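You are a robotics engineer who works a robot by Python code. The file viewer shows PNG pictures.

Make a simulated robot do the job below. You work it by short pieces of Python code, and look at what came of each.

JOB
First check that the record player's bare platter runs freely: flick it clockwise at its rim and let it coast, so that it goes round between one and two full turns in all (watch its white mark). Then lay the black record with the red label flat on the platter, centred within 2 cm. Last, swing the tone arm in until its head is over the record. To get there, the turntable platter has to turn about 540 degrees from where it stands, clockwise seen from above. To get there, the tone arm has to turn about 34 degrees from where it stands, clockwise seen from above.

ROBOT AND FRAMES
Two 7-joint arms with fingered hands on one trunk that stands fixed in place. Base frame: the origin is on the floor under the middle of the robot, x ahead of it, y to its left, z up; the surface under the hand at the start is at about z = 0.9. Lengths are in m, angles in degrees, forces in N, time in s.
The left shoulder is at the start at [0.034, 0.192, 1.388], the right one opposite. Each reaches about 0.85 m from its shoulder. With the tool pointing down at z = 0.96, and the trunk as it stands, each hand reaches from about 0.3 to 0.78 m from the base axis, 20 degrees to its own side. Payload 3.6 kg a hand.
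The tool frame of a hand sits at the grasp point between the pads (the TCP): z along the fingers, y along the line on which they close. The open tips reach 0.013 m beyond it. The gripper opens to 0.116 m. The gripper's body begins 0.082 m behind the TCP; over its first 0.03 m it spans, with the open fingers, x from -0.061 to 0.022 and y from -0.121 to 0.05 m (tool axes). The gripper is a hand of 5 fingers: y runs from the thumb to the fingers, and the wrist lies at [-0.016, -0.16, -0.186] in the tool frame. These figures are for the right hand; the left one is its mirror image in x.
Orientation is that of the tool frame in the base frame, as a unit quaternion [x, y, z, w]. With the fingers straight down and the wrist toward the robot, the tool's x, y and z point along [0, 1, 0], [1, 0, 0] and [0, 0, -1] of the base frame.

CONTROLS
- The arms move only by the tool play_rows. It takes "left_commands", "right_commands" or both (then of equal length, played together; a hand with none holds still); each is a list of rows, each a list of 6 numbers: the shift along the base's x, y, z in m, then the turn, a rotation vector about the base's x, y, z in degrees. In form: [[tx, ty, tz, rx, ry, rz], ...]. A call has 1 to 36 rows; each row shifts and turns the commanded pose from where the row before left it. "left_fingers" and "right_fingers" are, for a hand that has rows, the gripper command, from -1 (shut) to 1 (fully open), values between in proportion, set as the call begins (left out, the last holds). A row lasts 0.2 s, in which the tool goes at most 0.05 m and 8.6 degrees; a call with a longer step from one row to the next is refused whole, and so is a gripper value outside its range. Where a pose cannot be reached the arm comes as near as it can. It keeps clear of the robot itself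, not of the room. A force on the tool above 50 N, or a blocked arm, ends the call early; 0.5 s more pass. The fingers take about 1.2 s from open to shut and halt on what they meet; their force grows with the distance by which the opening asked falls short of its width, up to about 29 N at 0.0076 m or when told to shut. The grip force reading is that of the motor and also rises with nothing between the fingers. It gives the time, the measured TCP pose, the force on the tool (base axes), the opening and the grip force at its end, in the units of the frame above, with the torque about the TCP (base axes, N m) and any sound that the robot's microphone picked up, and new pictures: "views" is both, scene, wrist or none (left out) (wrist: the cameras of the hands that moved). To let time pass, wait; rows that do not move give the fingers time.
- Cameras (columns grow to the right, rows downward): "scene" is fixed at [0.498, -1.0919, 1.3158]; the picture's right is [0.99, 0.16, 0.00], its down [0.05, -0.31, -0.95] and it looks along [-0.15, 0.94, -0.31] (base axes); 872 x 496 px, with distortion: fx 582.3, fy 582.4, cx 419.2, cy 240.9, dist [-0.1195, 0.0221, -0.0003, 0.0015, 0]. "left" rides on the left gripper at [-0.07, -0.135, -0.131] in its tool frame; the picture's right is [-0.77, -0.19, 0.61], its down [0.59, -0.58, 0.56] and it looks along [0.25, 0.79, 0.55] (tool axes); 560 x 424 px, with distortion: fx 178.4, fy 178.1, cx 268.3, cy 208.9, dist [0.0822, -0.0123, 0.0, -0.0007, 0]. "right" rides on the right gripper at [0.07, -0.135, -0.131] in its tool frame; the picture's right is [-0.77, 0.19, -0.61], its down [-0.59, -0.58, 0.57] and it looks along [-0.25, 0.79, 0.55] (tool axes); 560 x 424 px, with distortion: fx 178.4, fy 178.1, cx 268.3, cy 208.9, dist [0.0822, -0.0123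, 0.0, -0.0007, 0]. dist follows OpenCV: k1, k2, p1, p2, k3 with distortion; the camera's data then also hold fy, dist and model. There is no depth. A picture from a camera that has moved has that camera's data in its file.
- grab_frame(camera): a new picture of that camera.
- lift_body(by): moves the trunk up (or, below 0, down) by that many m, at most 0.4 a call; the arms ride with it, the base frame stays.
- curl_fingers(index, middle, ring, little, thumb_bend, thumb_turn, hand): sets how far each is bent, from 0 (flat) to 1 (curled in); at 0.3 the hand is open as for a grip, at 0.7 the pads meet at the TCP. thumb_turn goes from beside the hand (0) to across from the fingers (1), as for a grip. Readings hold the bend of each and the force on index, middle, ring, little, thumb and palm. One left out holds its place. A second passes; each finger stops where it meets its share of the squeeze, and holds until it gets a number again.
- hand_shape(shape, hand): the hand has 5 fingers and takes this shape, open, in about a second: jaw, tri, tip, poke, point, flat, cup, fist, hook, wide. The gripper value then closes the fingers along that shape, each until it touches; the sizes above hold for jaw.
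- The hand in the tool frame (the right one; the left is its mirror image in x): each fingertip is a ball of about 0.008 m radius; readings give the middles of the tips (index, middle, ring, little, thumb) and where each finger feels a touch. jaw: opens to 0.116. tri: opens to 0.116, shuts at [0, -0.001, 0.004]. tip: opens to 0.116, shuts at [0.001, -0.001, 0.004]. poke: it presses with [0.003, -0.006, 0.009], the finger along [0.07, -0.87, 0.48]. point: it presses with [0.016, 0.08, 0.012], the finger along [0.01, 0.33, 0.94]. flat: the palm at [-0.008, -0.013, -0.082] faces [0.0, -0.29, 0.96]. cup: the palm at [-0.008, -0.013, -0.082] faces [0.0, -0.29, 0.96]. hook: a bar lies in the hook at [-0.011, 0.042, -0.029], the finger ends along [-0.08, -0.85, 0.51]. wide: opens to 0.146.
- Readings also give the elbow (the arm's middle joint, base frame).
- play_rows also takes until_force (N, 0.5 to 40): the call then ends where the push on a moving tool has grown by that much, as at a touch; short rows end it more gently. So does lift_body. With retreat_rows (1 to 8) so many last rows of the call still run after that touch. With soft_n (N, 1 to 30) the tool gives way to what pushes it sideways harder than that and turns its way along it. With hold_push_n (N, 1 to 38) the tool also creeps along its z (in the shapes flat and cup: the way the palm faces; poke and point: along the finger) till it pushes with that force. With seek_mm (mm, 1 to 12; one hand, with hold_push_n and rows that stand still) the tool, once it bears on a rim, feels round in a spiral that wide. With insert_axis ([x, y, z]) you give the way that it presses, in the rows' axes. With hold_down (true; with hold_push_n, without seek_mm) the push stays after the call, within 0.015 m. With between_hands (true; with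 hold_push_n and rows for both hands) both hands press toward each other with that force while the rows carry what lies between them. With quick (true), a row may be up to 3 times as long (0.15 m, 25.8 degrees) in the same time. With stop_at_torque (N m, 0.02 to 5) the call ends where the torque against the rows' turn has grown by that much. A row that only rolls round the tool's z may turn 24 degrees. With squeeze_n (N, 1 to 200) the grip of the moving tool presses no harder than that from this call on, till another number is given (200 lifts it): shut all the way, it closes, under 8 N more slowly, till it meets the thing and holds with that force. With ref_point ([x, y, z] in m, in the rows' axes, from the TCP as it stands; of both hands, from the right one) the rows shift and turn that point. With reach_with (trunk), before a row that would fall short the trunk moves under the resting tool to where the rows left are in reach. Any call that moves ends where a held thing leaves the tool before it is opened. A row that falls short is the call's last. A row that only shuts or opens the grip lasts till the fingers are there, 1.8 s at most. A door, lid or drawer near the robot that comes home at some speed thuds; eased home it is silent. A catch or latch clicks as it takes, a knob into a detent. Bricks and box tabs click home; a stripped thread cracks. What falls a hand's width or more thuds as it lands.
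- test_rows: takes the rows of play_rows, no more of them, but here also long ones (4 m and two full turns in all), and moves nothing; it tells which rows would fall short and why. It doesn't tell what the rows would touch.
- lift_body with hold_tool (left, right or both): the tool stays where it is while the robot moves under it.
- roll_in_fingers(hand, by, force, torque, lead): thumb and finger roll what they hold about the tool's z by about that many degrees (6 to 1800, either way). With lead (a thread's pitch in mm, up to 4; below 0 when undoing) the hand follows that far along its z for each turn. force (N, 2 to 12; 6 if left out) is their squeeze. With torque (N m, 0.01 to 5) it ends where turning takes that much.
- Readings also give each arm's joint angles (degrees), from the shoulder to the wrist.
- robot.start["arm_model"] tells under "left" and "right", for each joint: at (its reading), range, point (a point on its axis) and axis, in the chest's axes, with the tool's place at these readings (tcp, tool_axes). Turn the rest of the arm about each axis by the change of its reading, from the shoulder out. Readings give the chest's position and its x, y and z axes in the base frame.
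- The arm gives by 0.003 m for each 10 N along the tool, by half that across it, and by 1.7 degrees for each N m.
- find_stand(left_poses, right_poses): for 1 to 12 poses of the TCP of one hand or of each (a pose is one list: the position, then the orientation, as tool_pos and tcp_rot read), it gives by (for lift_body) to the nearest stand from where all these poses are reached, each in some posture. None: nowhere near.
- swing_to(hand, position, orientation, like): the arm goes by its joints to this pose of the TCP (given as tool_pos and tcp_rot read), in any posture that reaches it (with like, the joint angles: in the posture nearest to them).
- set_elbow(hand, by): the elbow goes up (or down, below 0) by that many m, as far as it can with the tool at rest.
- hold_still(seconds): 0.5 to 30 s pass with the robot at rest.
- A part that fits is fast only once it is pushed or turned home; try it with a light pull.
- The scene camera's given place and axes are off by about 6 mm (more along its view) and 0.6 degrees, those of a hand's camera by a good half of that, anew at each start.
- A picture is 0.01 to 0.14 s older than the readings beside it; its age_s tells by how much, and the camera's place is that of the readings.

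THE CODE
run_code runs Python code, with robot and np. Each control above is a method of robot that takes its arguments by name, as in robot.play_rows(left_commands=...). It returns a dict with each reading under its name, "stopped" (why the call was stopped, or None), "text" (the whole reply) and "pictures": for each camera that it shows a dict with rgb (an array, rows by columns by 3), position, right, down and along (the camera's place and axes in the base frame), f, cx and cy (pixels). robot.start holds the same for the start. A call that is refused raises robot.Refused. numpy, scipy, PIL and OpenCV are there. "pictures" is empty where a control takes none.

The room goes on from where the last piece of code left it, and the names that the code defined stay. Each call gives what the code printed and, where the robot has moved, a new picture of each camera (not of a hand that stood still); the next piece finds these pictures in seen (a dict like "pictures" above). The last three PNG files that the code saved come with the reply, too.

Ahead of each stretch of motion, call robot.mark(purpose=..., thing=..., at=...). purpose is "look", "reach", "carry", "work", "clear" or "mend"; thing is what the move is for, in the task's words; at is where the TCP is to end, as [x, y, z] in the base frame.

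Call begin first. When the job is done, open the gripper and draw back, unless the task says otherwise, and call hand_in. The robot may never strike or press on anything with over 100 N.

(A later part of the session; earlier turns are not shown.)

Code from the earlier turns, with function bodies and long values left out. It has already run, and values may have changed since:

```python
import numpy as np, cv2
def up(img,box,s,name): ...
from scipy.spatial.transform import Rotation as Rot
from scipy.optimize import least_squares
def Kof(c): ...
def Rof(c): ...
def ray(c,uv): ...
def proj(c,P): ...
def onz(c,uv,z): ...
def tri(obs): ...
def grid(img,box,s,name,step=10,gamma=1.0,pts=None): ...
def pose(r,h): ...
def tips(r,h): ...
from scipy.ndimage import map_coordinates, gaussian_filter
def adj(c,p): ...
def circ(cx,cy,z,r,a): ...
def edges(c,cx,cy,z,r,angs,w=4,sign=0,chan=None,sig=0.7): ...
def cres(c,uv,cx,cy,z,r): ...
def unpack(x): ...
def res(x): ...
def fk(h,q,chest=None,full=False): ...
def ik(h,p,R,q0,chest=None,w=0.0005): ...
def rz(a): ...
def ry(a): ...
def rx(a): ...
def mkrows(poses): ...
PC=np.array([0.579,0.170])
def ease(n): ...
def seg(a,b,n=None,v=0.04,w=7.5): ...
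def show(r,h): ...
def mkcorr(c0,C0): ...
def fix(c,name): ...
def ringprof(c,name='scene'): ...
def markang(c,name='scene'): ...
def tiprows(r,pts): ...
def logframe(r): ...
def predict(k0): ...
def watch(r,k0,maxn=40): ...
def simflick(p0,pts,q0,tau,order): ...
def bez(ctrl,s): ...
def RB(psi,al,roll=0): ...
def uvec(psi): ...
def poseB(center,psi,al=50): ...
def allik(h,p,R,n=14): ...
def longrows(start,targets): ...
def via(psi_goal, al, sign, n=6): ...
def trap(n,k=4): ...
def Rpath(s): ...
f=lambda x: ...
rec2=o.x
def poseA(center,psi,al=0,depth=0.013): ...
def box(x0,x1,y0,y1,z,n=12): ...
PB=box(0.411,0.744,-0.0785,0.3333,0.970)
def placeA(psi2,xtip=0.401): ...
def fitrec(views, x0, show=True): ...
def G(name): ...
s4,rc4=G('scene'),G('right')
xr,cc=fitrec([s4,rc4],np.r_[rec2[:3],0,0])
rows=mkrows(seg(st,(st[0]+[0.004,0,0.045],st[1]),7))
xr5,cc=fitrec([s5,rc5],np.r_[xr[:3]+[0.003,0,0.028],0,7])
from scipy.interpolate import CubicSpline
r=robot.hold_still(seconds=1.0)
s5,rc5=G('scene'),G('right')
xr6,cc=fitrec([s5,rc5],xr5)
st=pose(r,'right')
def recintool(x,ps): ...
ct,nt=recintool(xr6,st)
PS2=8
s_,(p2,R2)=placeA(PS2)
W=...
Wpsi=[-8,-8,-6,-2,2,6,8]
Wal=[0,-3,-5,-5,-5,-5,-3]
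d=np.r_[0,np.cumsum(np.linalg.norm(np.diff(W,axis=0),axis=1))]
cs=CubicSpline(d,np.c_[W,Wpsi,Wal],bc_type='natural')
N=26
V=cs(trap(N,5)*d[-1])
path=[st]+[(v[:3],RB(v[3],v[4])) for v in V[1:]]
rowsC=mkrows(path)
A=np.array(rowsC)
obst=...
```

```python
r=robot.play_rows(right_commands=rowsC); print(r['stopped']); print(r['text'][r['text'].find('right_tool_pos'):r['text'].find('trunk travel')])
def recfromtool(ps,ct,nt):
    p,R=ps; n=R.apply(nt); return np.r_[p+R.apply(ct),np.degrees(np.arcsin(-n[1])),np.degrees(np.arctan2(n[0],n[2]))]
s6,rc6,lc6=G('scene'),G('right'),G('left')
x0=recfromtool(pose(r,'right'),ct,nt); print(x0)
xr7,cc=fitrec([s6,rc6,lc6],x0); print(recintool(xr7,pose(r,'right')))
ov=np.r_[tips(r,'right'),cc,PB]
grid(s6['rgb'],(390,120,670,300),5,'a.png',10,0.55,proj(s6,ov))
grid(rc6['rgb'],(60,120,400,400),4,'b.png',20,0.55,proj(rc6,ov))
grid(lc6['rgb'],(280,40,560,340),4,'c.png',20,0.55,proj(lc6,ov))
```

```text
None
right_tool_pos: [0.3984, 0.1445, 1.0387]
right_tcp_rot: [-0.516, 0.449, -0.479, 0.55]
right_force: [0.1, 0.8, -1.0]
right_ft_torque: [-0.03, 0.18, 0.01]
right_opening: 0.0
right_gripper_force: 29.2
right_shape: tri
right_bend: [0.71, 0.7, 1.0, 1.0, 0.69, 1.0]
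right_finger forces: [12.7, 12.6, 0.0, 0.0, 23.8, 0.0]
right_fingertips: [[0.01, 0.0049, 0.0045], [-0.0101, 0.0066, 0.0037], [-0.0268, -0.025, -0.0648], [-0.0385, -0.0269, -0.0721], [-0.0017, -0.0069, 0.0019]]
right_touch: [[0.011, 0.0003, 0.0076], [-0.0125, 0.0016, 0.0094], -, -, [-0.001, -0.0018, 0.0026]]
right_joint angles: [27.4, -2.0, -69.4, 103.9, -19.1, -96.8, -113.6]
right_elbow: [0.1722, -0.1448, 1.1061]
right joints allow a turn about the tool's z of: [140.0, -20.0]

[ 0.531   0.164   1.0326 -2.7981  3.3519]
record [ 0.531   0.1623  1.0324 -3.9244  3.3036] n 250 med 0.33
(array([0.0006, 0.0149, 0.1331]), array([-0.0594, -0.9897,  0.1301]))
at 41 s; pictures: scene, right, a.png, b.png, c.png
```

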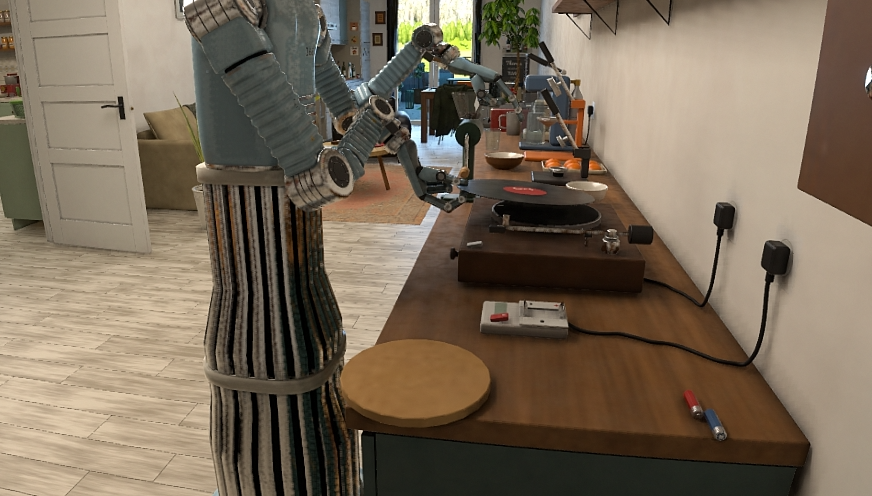

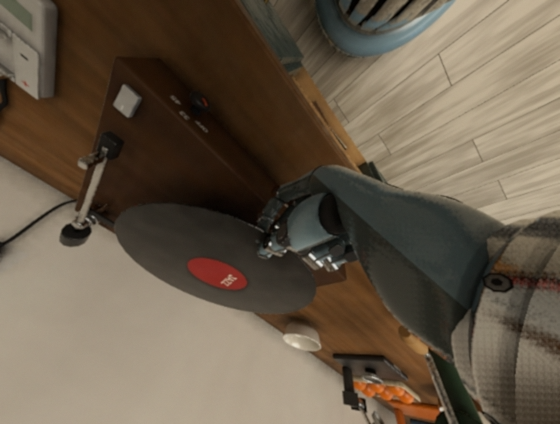

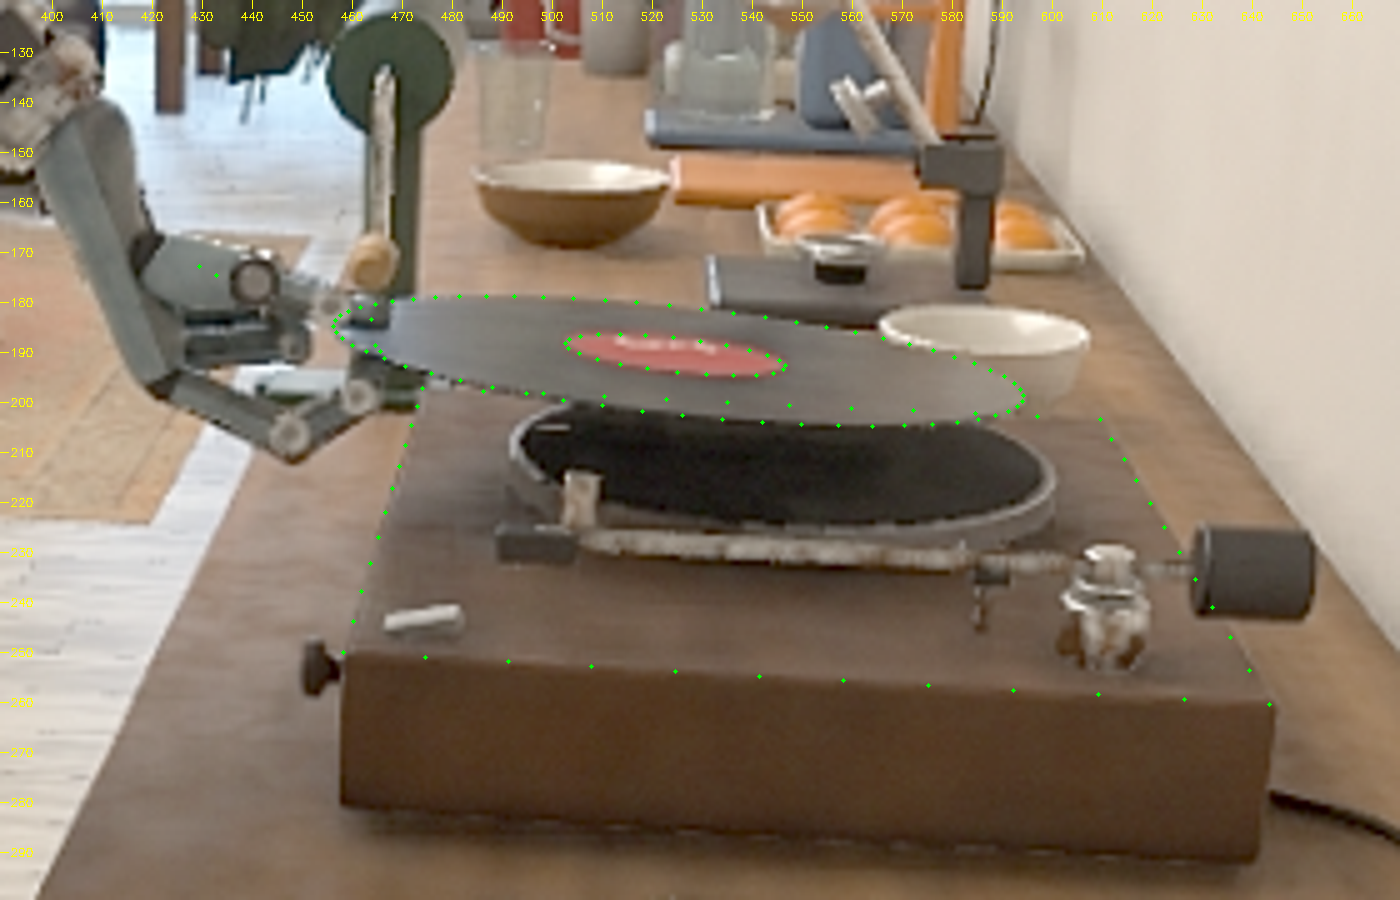

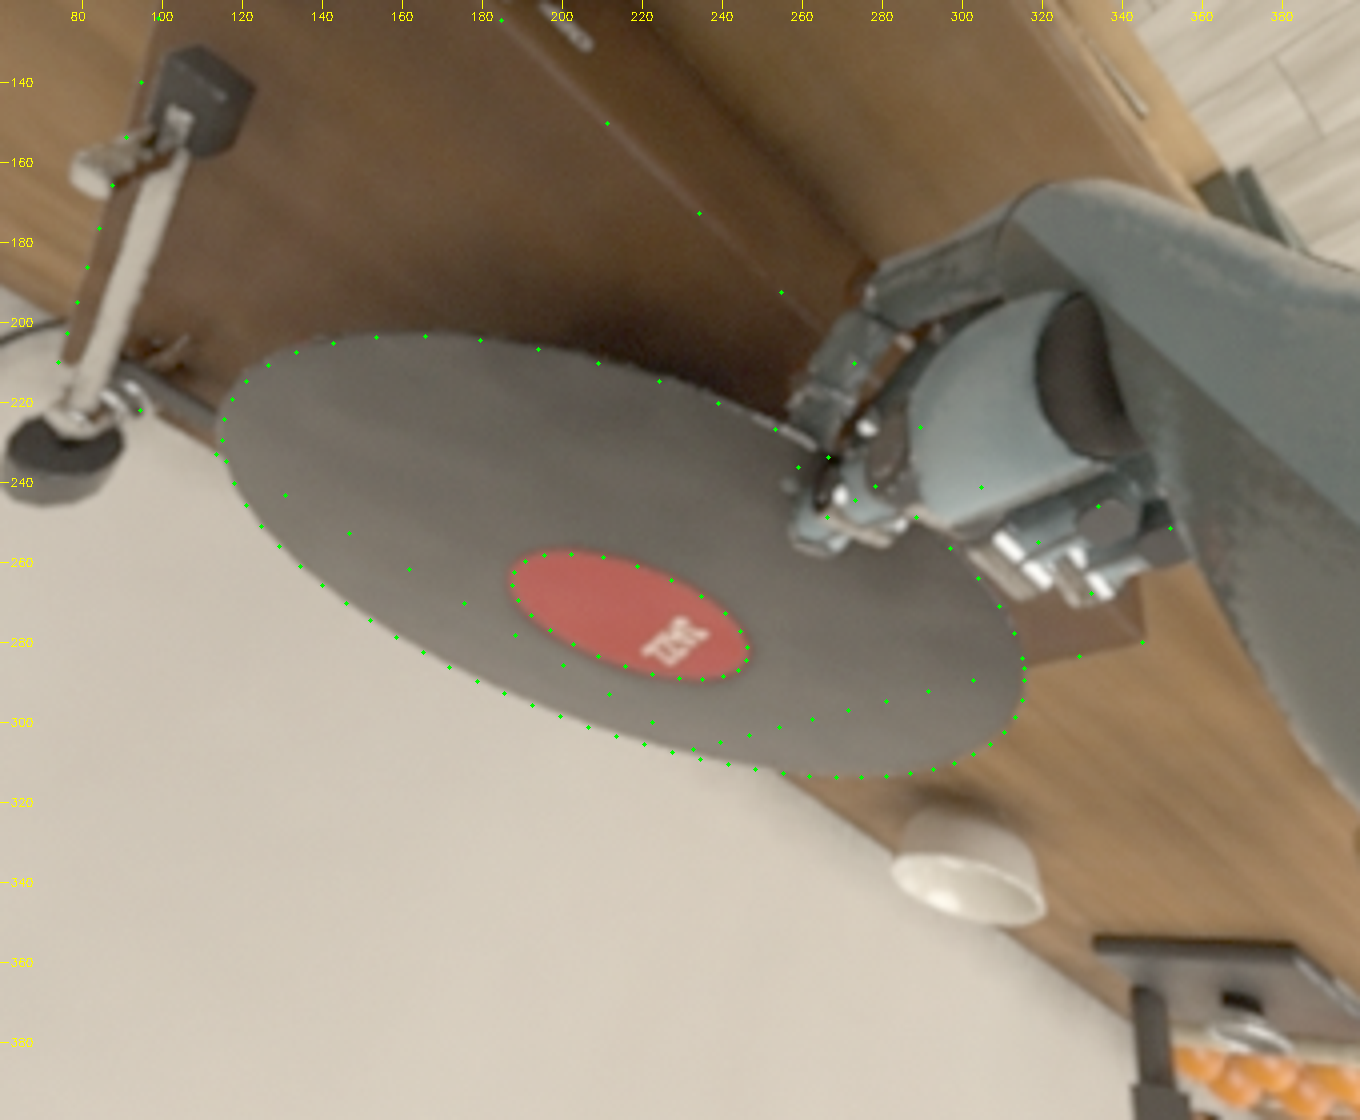

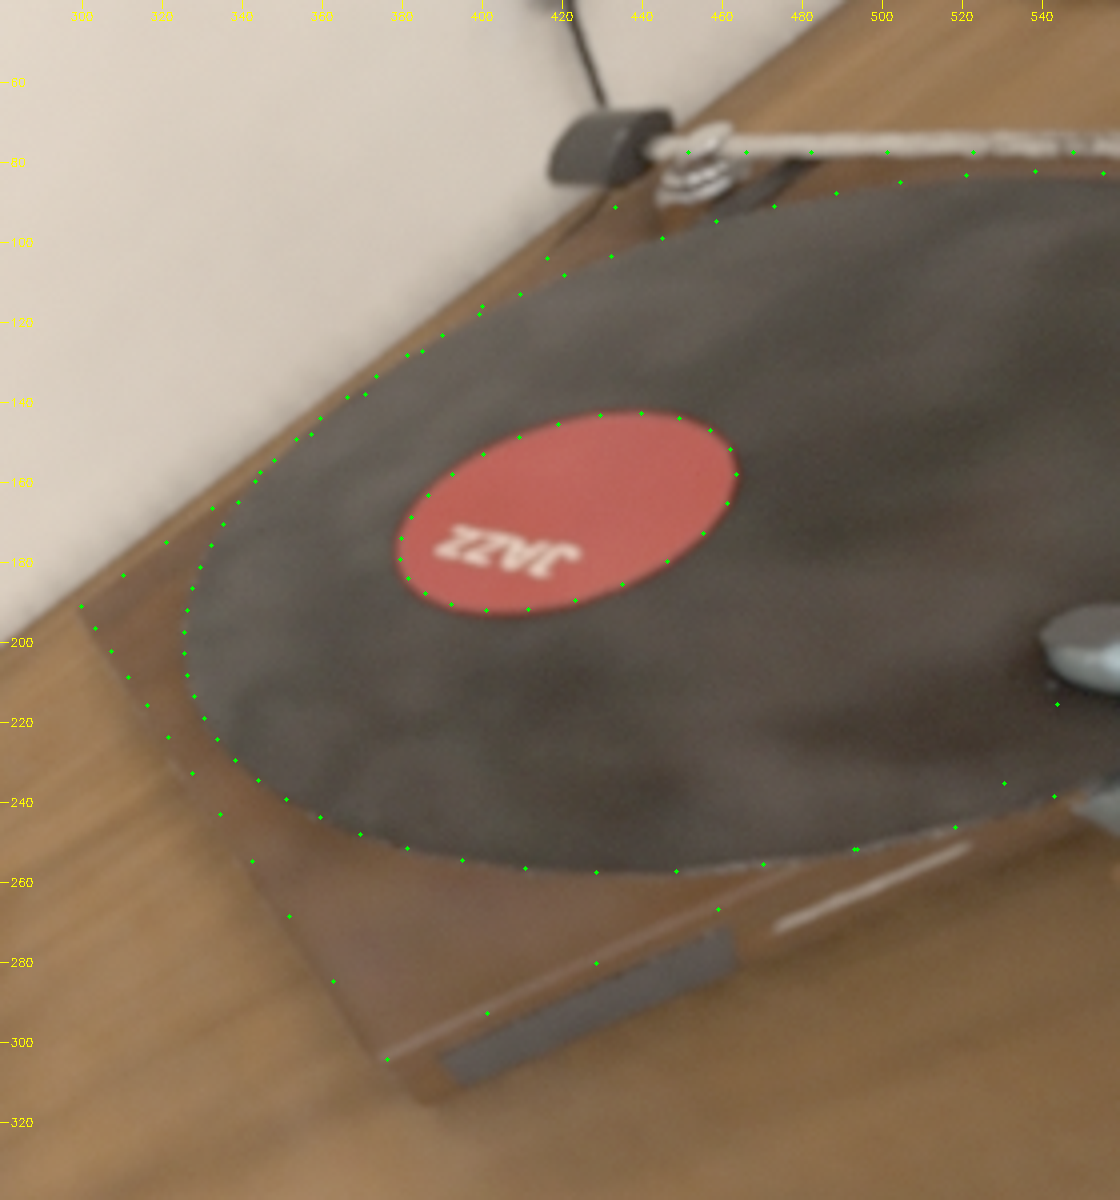

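```python
st=pose(r,'right')
s_,(p2,R2)=placeA(8,0.398); p2=p2+[0,0.001,0.001]; R2=RB(8,-1,2.5); print(s_,p2)
robot.mark(purpose='carry',thing='black record with the red label',at=[float(v) for v in p2])
n=11; ss=1-(1-ease(n))**1.3
rv=(R2*st[1].inv()).as_rotvec()
path=[(st[0]+(p2-st[0])*np.array([min(1,s*1.6),min(1,s*1.6),s]),Rot.from_rotvec(rv*min(1,s*1.1))*st[1]) for s in ss]
rows=mkrows(path); print(np.array(rows)[:,2])
r=robot.play_rows(right_commands=rows+[[0]*6]*2); print(r['stopped']); print(r['text'][r['text'].find('right_tool_pos'):r['text'].find('trunk travel')]); print(tips(r,'right'))
s6,rc6,lc6=G('scene'),G('right'),G('left')
xr8,cc=fitrec([s6,rc6,lc6],np.r_[p2+0.134*uvec(8)+[0,0,0.001],0,0])
ov=np.r_[tips(r,'right'),cc,PB]
grid(s6['rgb'],(400,160,630,270),6,'a.png',10,0.55,proj(s6,ov))
grid(rc6['rgb'],(60,120,400,400),4,'b.png',20,0.55,proj(rc6,ov))
grid(lc6['rgb'],(280,40,560,340),4,'c.png',20,0.55,proj(lc6,ov))
```

```text
0.053184198972893726 [0.3917 0.1447 0.99  ]
[-0.0013 -0.0037 -0.0057 -0.007  -0.0076 -0.0073 -0.0064 -0.0049 -0.0032 -0.0015 -0.0003]
None
right_tool_pos: [0.3925, 0.1448, 0.9905]
right_tcp_rot: [-0.518, 0.473, -0.457, 0.547]
right_force: [-0.3, 0.1, -1.8]
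right_mean force: [0.33, 0.33, -0.81]
right_ft_torque: [0.01, 0.03, -0.02]
right_opening: 0.0
right_gripper_force: 29.6
right_shape: tri
right_bend: [0.71, 0.71, 1.0, 1.0, 0.69, 1.0]
right_finger forces: [12.6, 11.3, 0.1, 0.0, 23.2, 0.0]
right_fingertips: [[0.01, 0.0049, 0.0045], [-0.0096, 0.0056, 0.0028], [-0.0268, -0.025, -0.0648], [-0.0385, -0.0269, -0.0721], [-0.0011, -0.0061, 0.0019]]
right_touch: [[0.0094, 0.0013, 0.0047], [-0.0109, 0.002, 0.0066], -, -, [-0.0013, -0.0001, 0.0024]]
right_joint angles: [27.3, 0.7, -72.7, 99.7, -15.6, -90.5, -106.2]
right_elbow: [0.1705, -0.1576, 1.1042]
right joints allow a turn about the tool's z of: [130.0, -20.0]

[[0.3984 0.1357 0.9852]
 [0.394  0.1549 0.9854]
 [0.3244 0.1615 1.0156]
 [0.3156 0.172  1.0179]
 [0.3942 0.1459 0.9967]]
record [ 0.5231  0.1614  0.9916 -0.3652 -0.0375] n 240 med 0.33
at 44 s; pictures: scene, right, a.png, b.png, c.png
```

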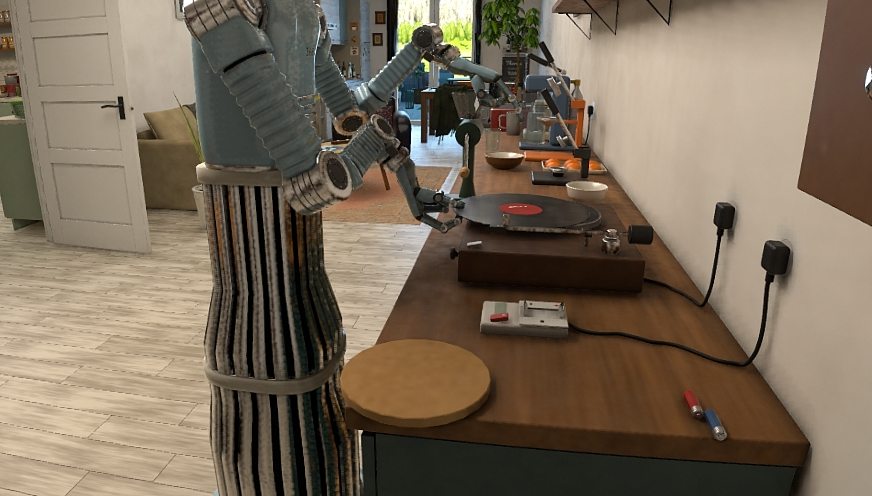

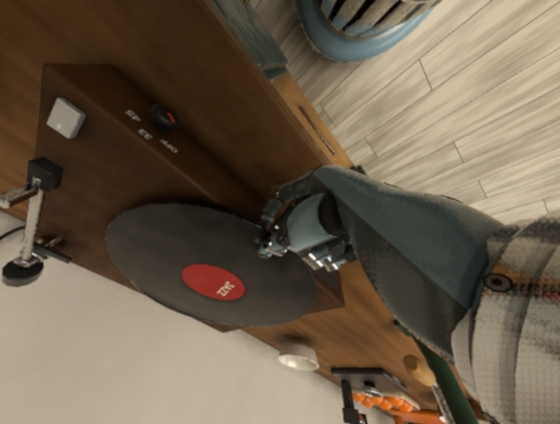

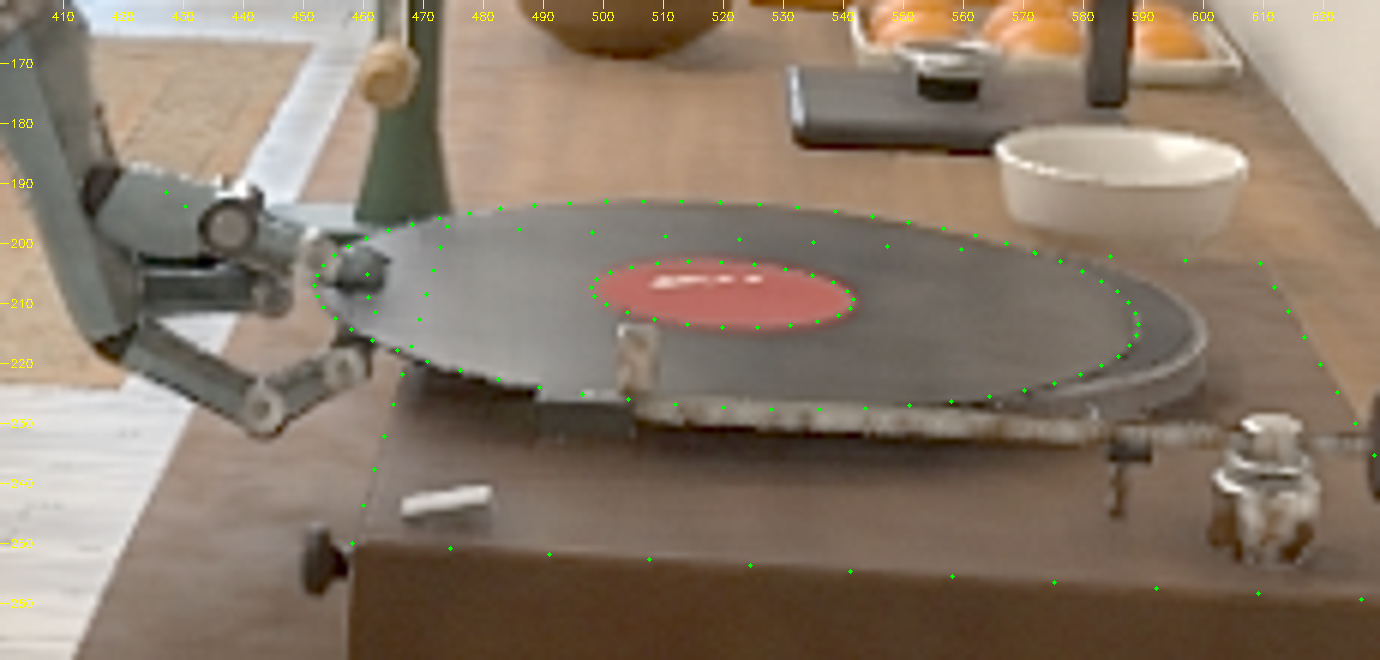

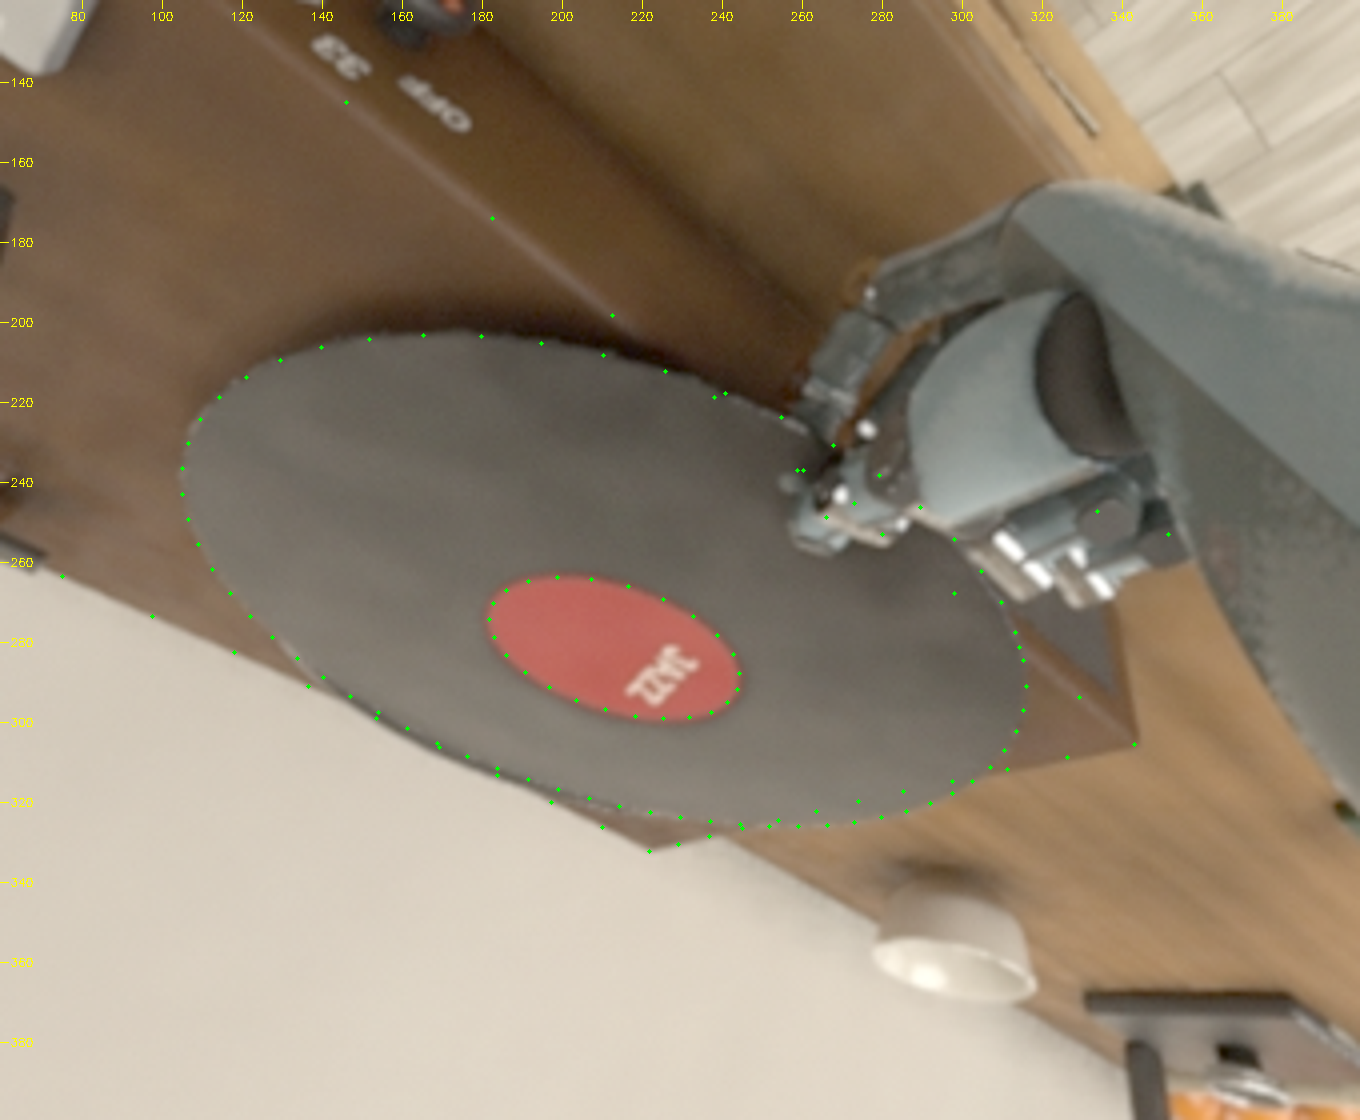

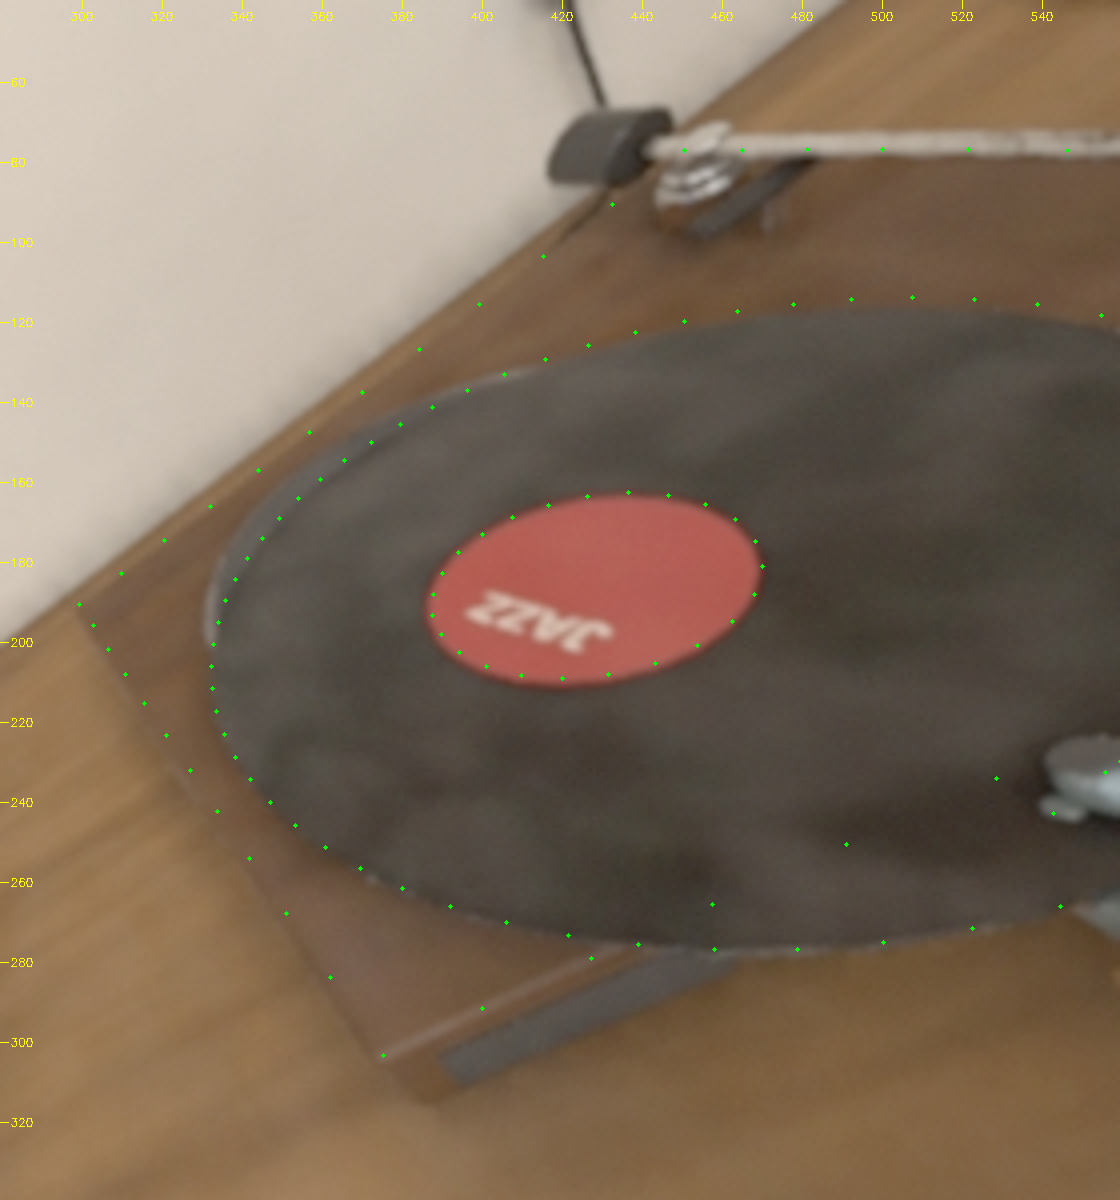

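```python
st=pose(r,'right')
dv=PC-xr8[:2]; PSP=float(np.degrees(np.arctan2(dv[1],dv[0]))); print(PSP,np.linalg.norm(dv))
tipmid=np.array([0,0.0652,0.0055]); ZE=0.990
def tippose(pt,psi,al): 
    R=RB(psi,al); return np.array(pt)-R.apply(tipmid),R
ok=None
for ALP in (20,15,10,5):
    preP=tippose(np.r_[xr8[:2],ZE]-0.167*uvec(PSP),PSP,ALP); endP=tippose(np.r_[PC,ZE]-0.1555*uvec(PSP),PSP,ALP)
    N=9; ss=ease(N)
    ctrl=[st[0],st[0]-0.035*uvec(PSP),np.r_[(st[0]-0.04*uvec(PSP))[:2],1.02],preP[0]]
    rv=(preP[1]*st[1].inv()).as_rotvec()
    path=[(bez(ctrl,s),Rot.from_rotvec(rv*s**1.5)*st[1]) for s in ss]
    rows=mkrows(path); t=robot.test_rows(right_commands=rows+mkrows(seg(preP,endP,6)))['text'].split('\n')[0]
    q=np.array(r['right_joint angles'])
    for p_,R_ in path+[endP]: q,e,er=ik('right',p_,R_,q)
    print(ALP,t,np.round(q))
    if 'every row' in t: ok=True; break
print(np.array([p+R.apply(tipmid) for p,R in path]))
```

```text
8.761993619465674 0.05651049222068485
20 every row is in reach [  41.   -8.  -49.   92.   10. -106. -124.]
[[0.3986 0.1485 0.9255]
 [0.3954 0.148  0.9255]
 [0.3867 0.1466 0.9265]
 [0.3753 0.1446 0.9303]
 [0.3645 0.1423 0.9384]
 [0.3573 0.1403 0.9505]
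 [0.3546 0.1385 0.9646]
 [0.3553 0.1371 0.9776]
 [0.3572 0.1363 0.9867]
 [0.3581 0.136  0.99  ]]
at 44 s; pictures: scene
```

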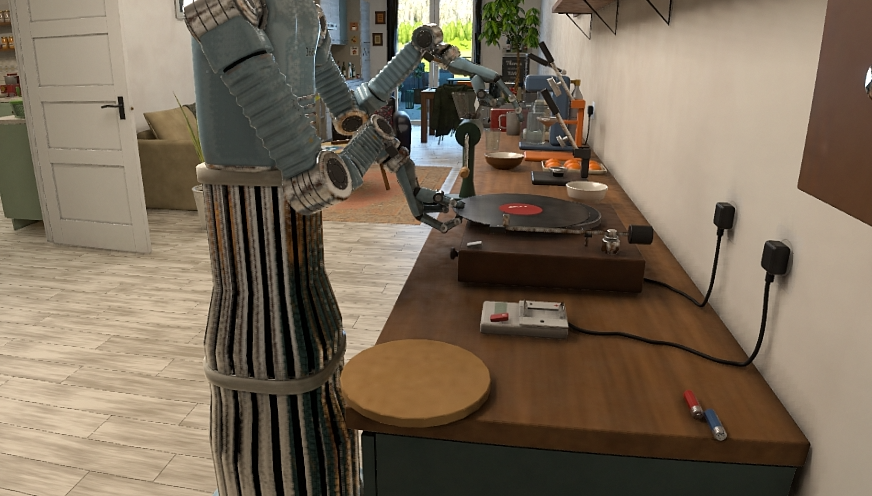

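```python
ALP=18
preP=tippose(np.r_[xr8[:2],ZE]-0.167*uvec(PSP),PSP,ALP)
ctrl=[st[0],st[0]-0.03*uvec(PSP)+[0,0,0.012],np.r_[(st[0]-0.04*uvec(PSP))[:2],1.025],preP[0]]
rv=(preP[1]*st[1].inv()).as_rotvec()
path=[(bez(ctrl,s),Rot.from_rotvec(rv*s**1.5)*st[1]) for s in ease(9)]
robot.mark(purpose='carry',thing='black record with the red label (let go on the platter, then slide it to the centre)',at=[float(v) for v in preP[0]])
r=robot.play_rows(right_commands=[[0]*6],right_fingers=-0.3); print(r['stopped'],r['time'],r['right_opening'],r['right_finger forces'],r['right_force'])
if r['right_opening']>0.025 and max(r['right_finger forces'])<1.5:
    r=robot.play_rows(right_commands=mkrows(path),right_fingers=1.0); show(r,'right'); print(tips(r,'right'))
s6,rc6,lc6=G('scene'),G('right'),G('left')
xr9,cc=fitrec([s6,rc6,lc6],xr8)
ov=np.r_[tips(r,'right'),cc,PB]
grid(s6['rgb'],(390,150,620,260),6,'a.png',10,0.55,proj(s6,ov))
grid(rc6['rgb'],(100,120,400,400),4,'b.png',20,0.55,proj(rc6,ov))
```

```text
None 45.3 0.041 [0.0, 0.0, 0.0, 0.0, 0.1, 0.0] [0.1, 0.1, 0.9]
t 47.6 stopped None
  tool_pos [0.373, 0.1375, 1.0527]
  tcp_rot [0.615, -0.529, 0.38, -0.445]
  force [-0.3, -0.9, 0.1]
  ft_torque [0.01, 0.01, 0.0]
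  opening 0.1064
  gripper_force 0.1
  bend [0.3, 0.3, 0.95, 0.96, 0.37, 0.97]
  finger forces [0.0, 0.0, 0.0, 0.0, 0.1, 0.0]
  fingertips [[0.0094, 0.0662, 0.004], [-0.0099, 0.0661, 0.0041], [-0.0248, -0.0271, -0.0506], [-0.0367, -0.0285, -0.0606], [0.0004, -0.0678, 0.0035]]
  joint angles [38.0, -3.6, -60.3, 106.8, 10.6, -113.3, -112.4]
  elbow [0.2185, -0.1243, 1.1395]
[[0.3575 0.1258 0.9886]
 [0.3547 0.1449 0.9887]
 [0.3302 0.1559 1.0945]
 [0.3195 0.1662 1.099 ]
 [0.3975 0.1406 1.1159]]
record [ 0.5231  0.1627  0.9904 -0.1553 -0.1493] n 233 med 0.31
at 50 s; pictures: scene, right, a.png, b.png
```

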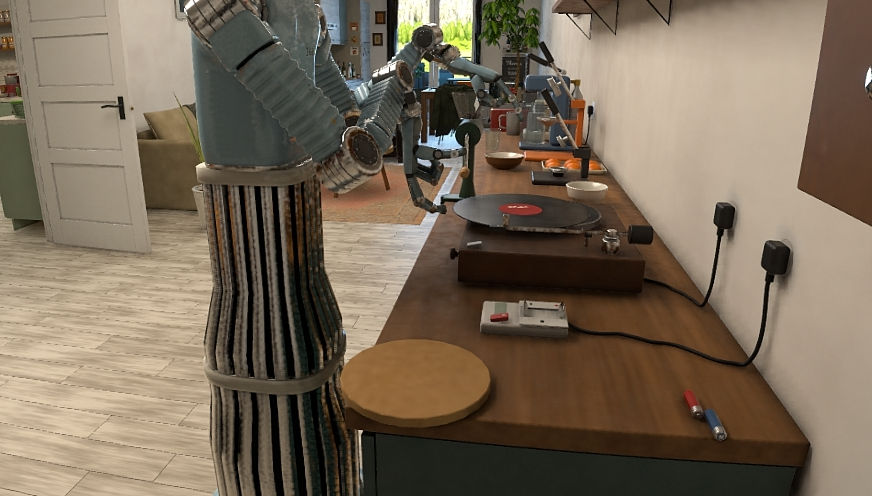

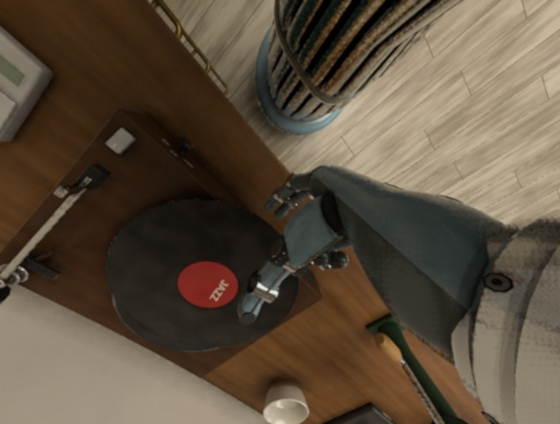

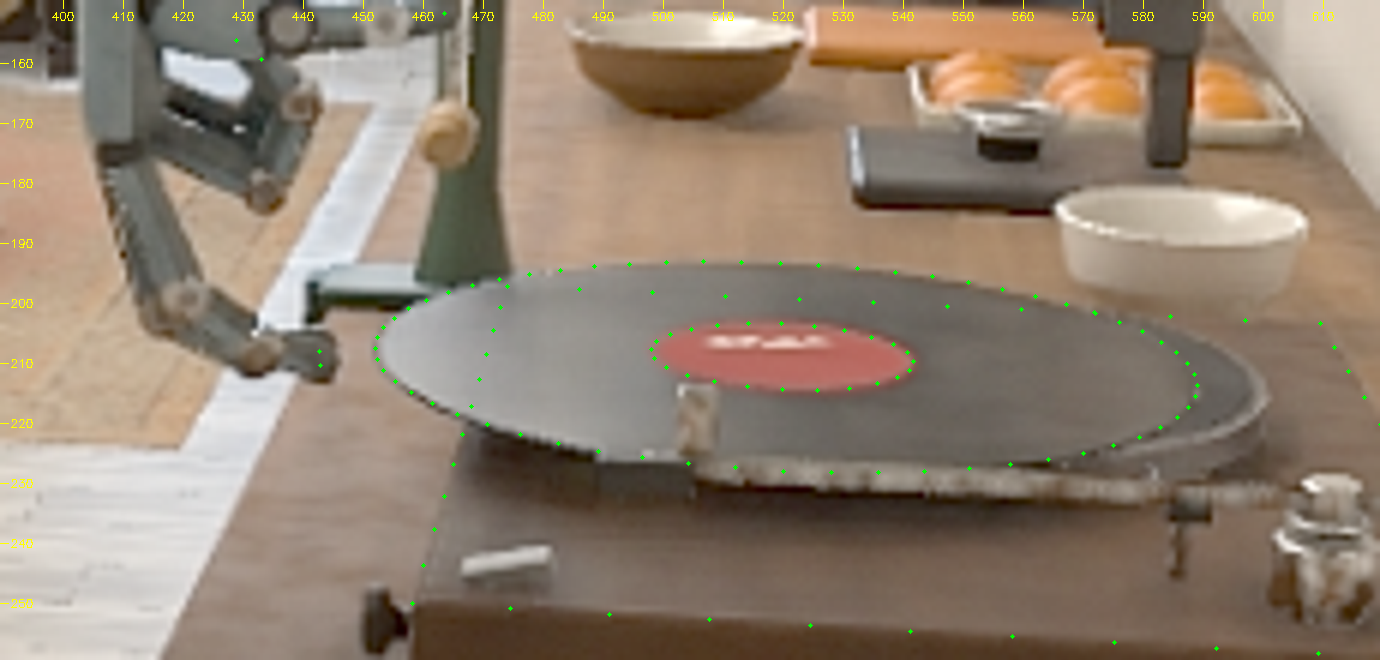

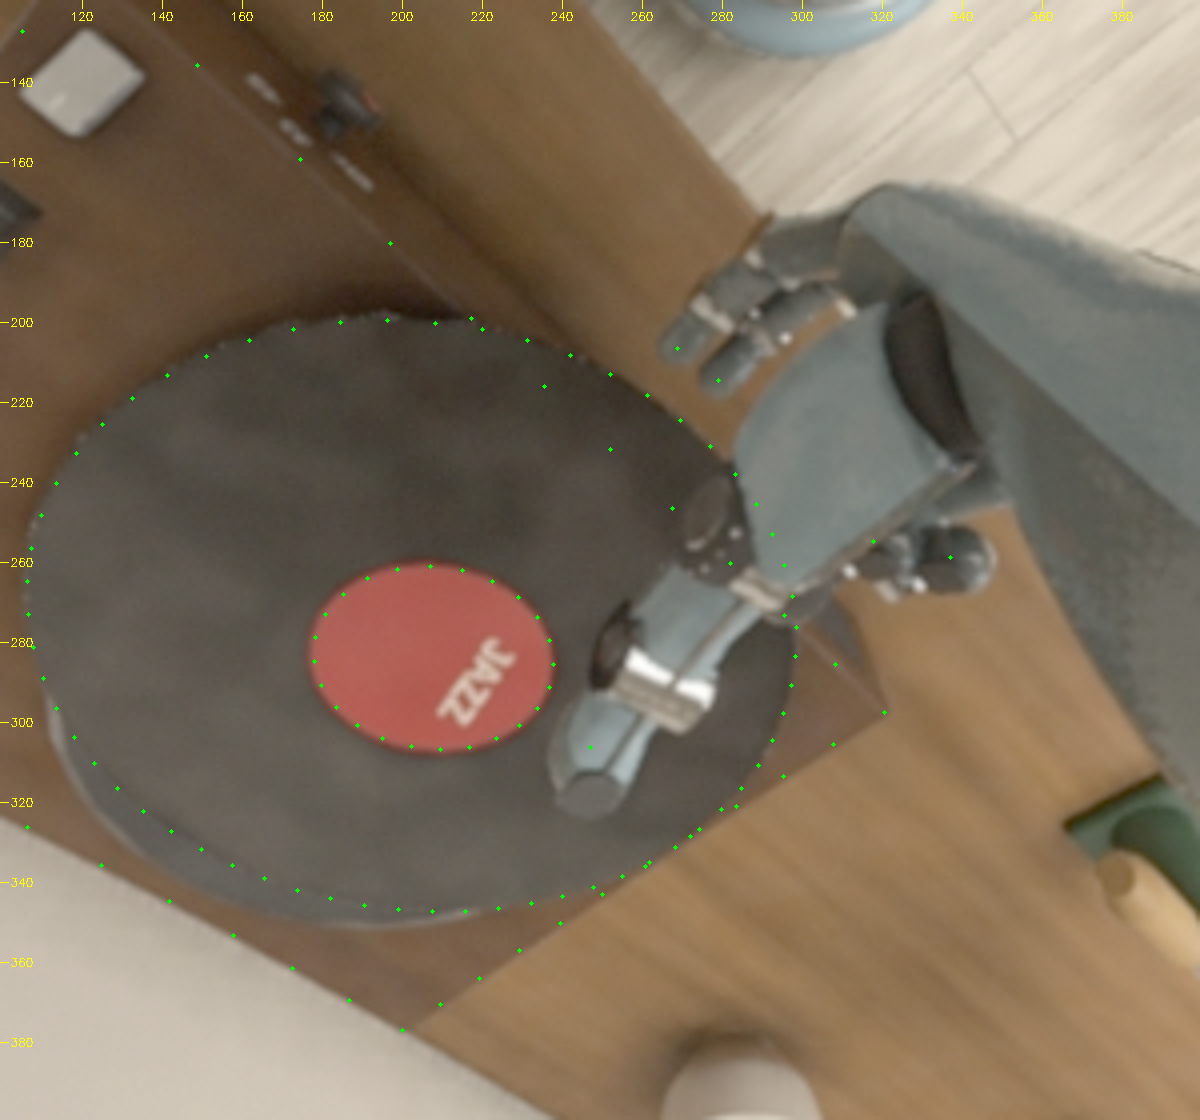

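```python
st=pose(r,'right'); tm=tips(r,'right')[:2].mean(0)
rcen=np.array([0.5231,0.1622]); PC2=np.array([0.5793,0.1705]); dv=PC2-rcen; u=np.r_[dv/np.linalg.norm(dv),0]
start=np.r_[rcen,0.9898]-0.160*u; end=np.r_[PC2,0.9898]-0.1555*u; print(tm,start,end)
pts=[tm,tm+(start-tm)*0.45,start]+[start+(end-start)*s for s in trap(12,2)[1:]]
rows=[[float(v) for v in np.r_[b-a,0,0,0]] for a,b in zip(pts[:-1],pts[1:])]
robot.mark(purpose='carry',thing='black record with the red label (slide it to the centre of the platter)',at=[float(v) for v in st[0]+end-tm])
r=robot.play_rows(right_commands=rows,until_force=12); show(r,'right'); print(tips(r,'right'),r.get('right_touch'))
s6,rc6,lc6=G('scene'),G('right'),G('left')
xr10,cc=fitrec([s6,rc6,lc6],np.r_[PC2,0.9905,0,0])
ov=np.r_[tips(r,'right'),cc,PB]
grid(s6['rgb'],(420,150,650,260),6,'a.png',10,0.55,proj(s6,ov))
grid(rc6['rgb'],(0,120,400,400),3,'b.png',20,0.55,proj(rc6,ov))
grid(lc6['rgb'],(280,40,560,340),4,'c.png',20,0.55,proj(lc6,ov))
```

```text
[0.3561 0.1354 0.9887] [0.3648 0.1388 0.9898] [0.4255 0.1478 0.9898]
t 54.0 stopped None
  tool_pos [0.442, 0.1489, 1.0535]
  tcp_rot [0.614, -0.529, 0.38, -0.445]
  force [-0.4, 0.4, 0.2]
  ft_torque [-0.03, 0.04, -0.02]
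  opening 0.1064
  gripper_force 0.1
  bend [0.3, 0.3, 0.95, 0.96, 0.37, 0.97]
  finger forces [0.4, 0.1, 0.0, 0.0, 0.1, 0.0]
  fingertips [[0.0094, 0.0662, 0.004], [-0.0099, 0.0661, 0.0041], [-0.0248, -0.0271, -0.0506], [-0.0367, -0.0285, -0.0606], [0.0004, -0.0678, 0.0035]]
  joint angles [61.5, 5.2, -69.0, 94.4, 35.5, -96.2, -98.2]
  elbow [0.3114, -0.1407, 1.2307]
[[0.4265 0.1373 0.9894]
 [0.4238 0.1564 0.9895]
 [0.3992 0.1673 1.0952]
 [0.3885 0.1777 1.0998]
 [0.4665 0.152  1.1168]] None
record [ 0.5777  0.1714  0.9906 -0.1866 -0.1258] n 225 med 0.29
at 56 s; pictures: scene, right, a.png, b.png, c.png
```

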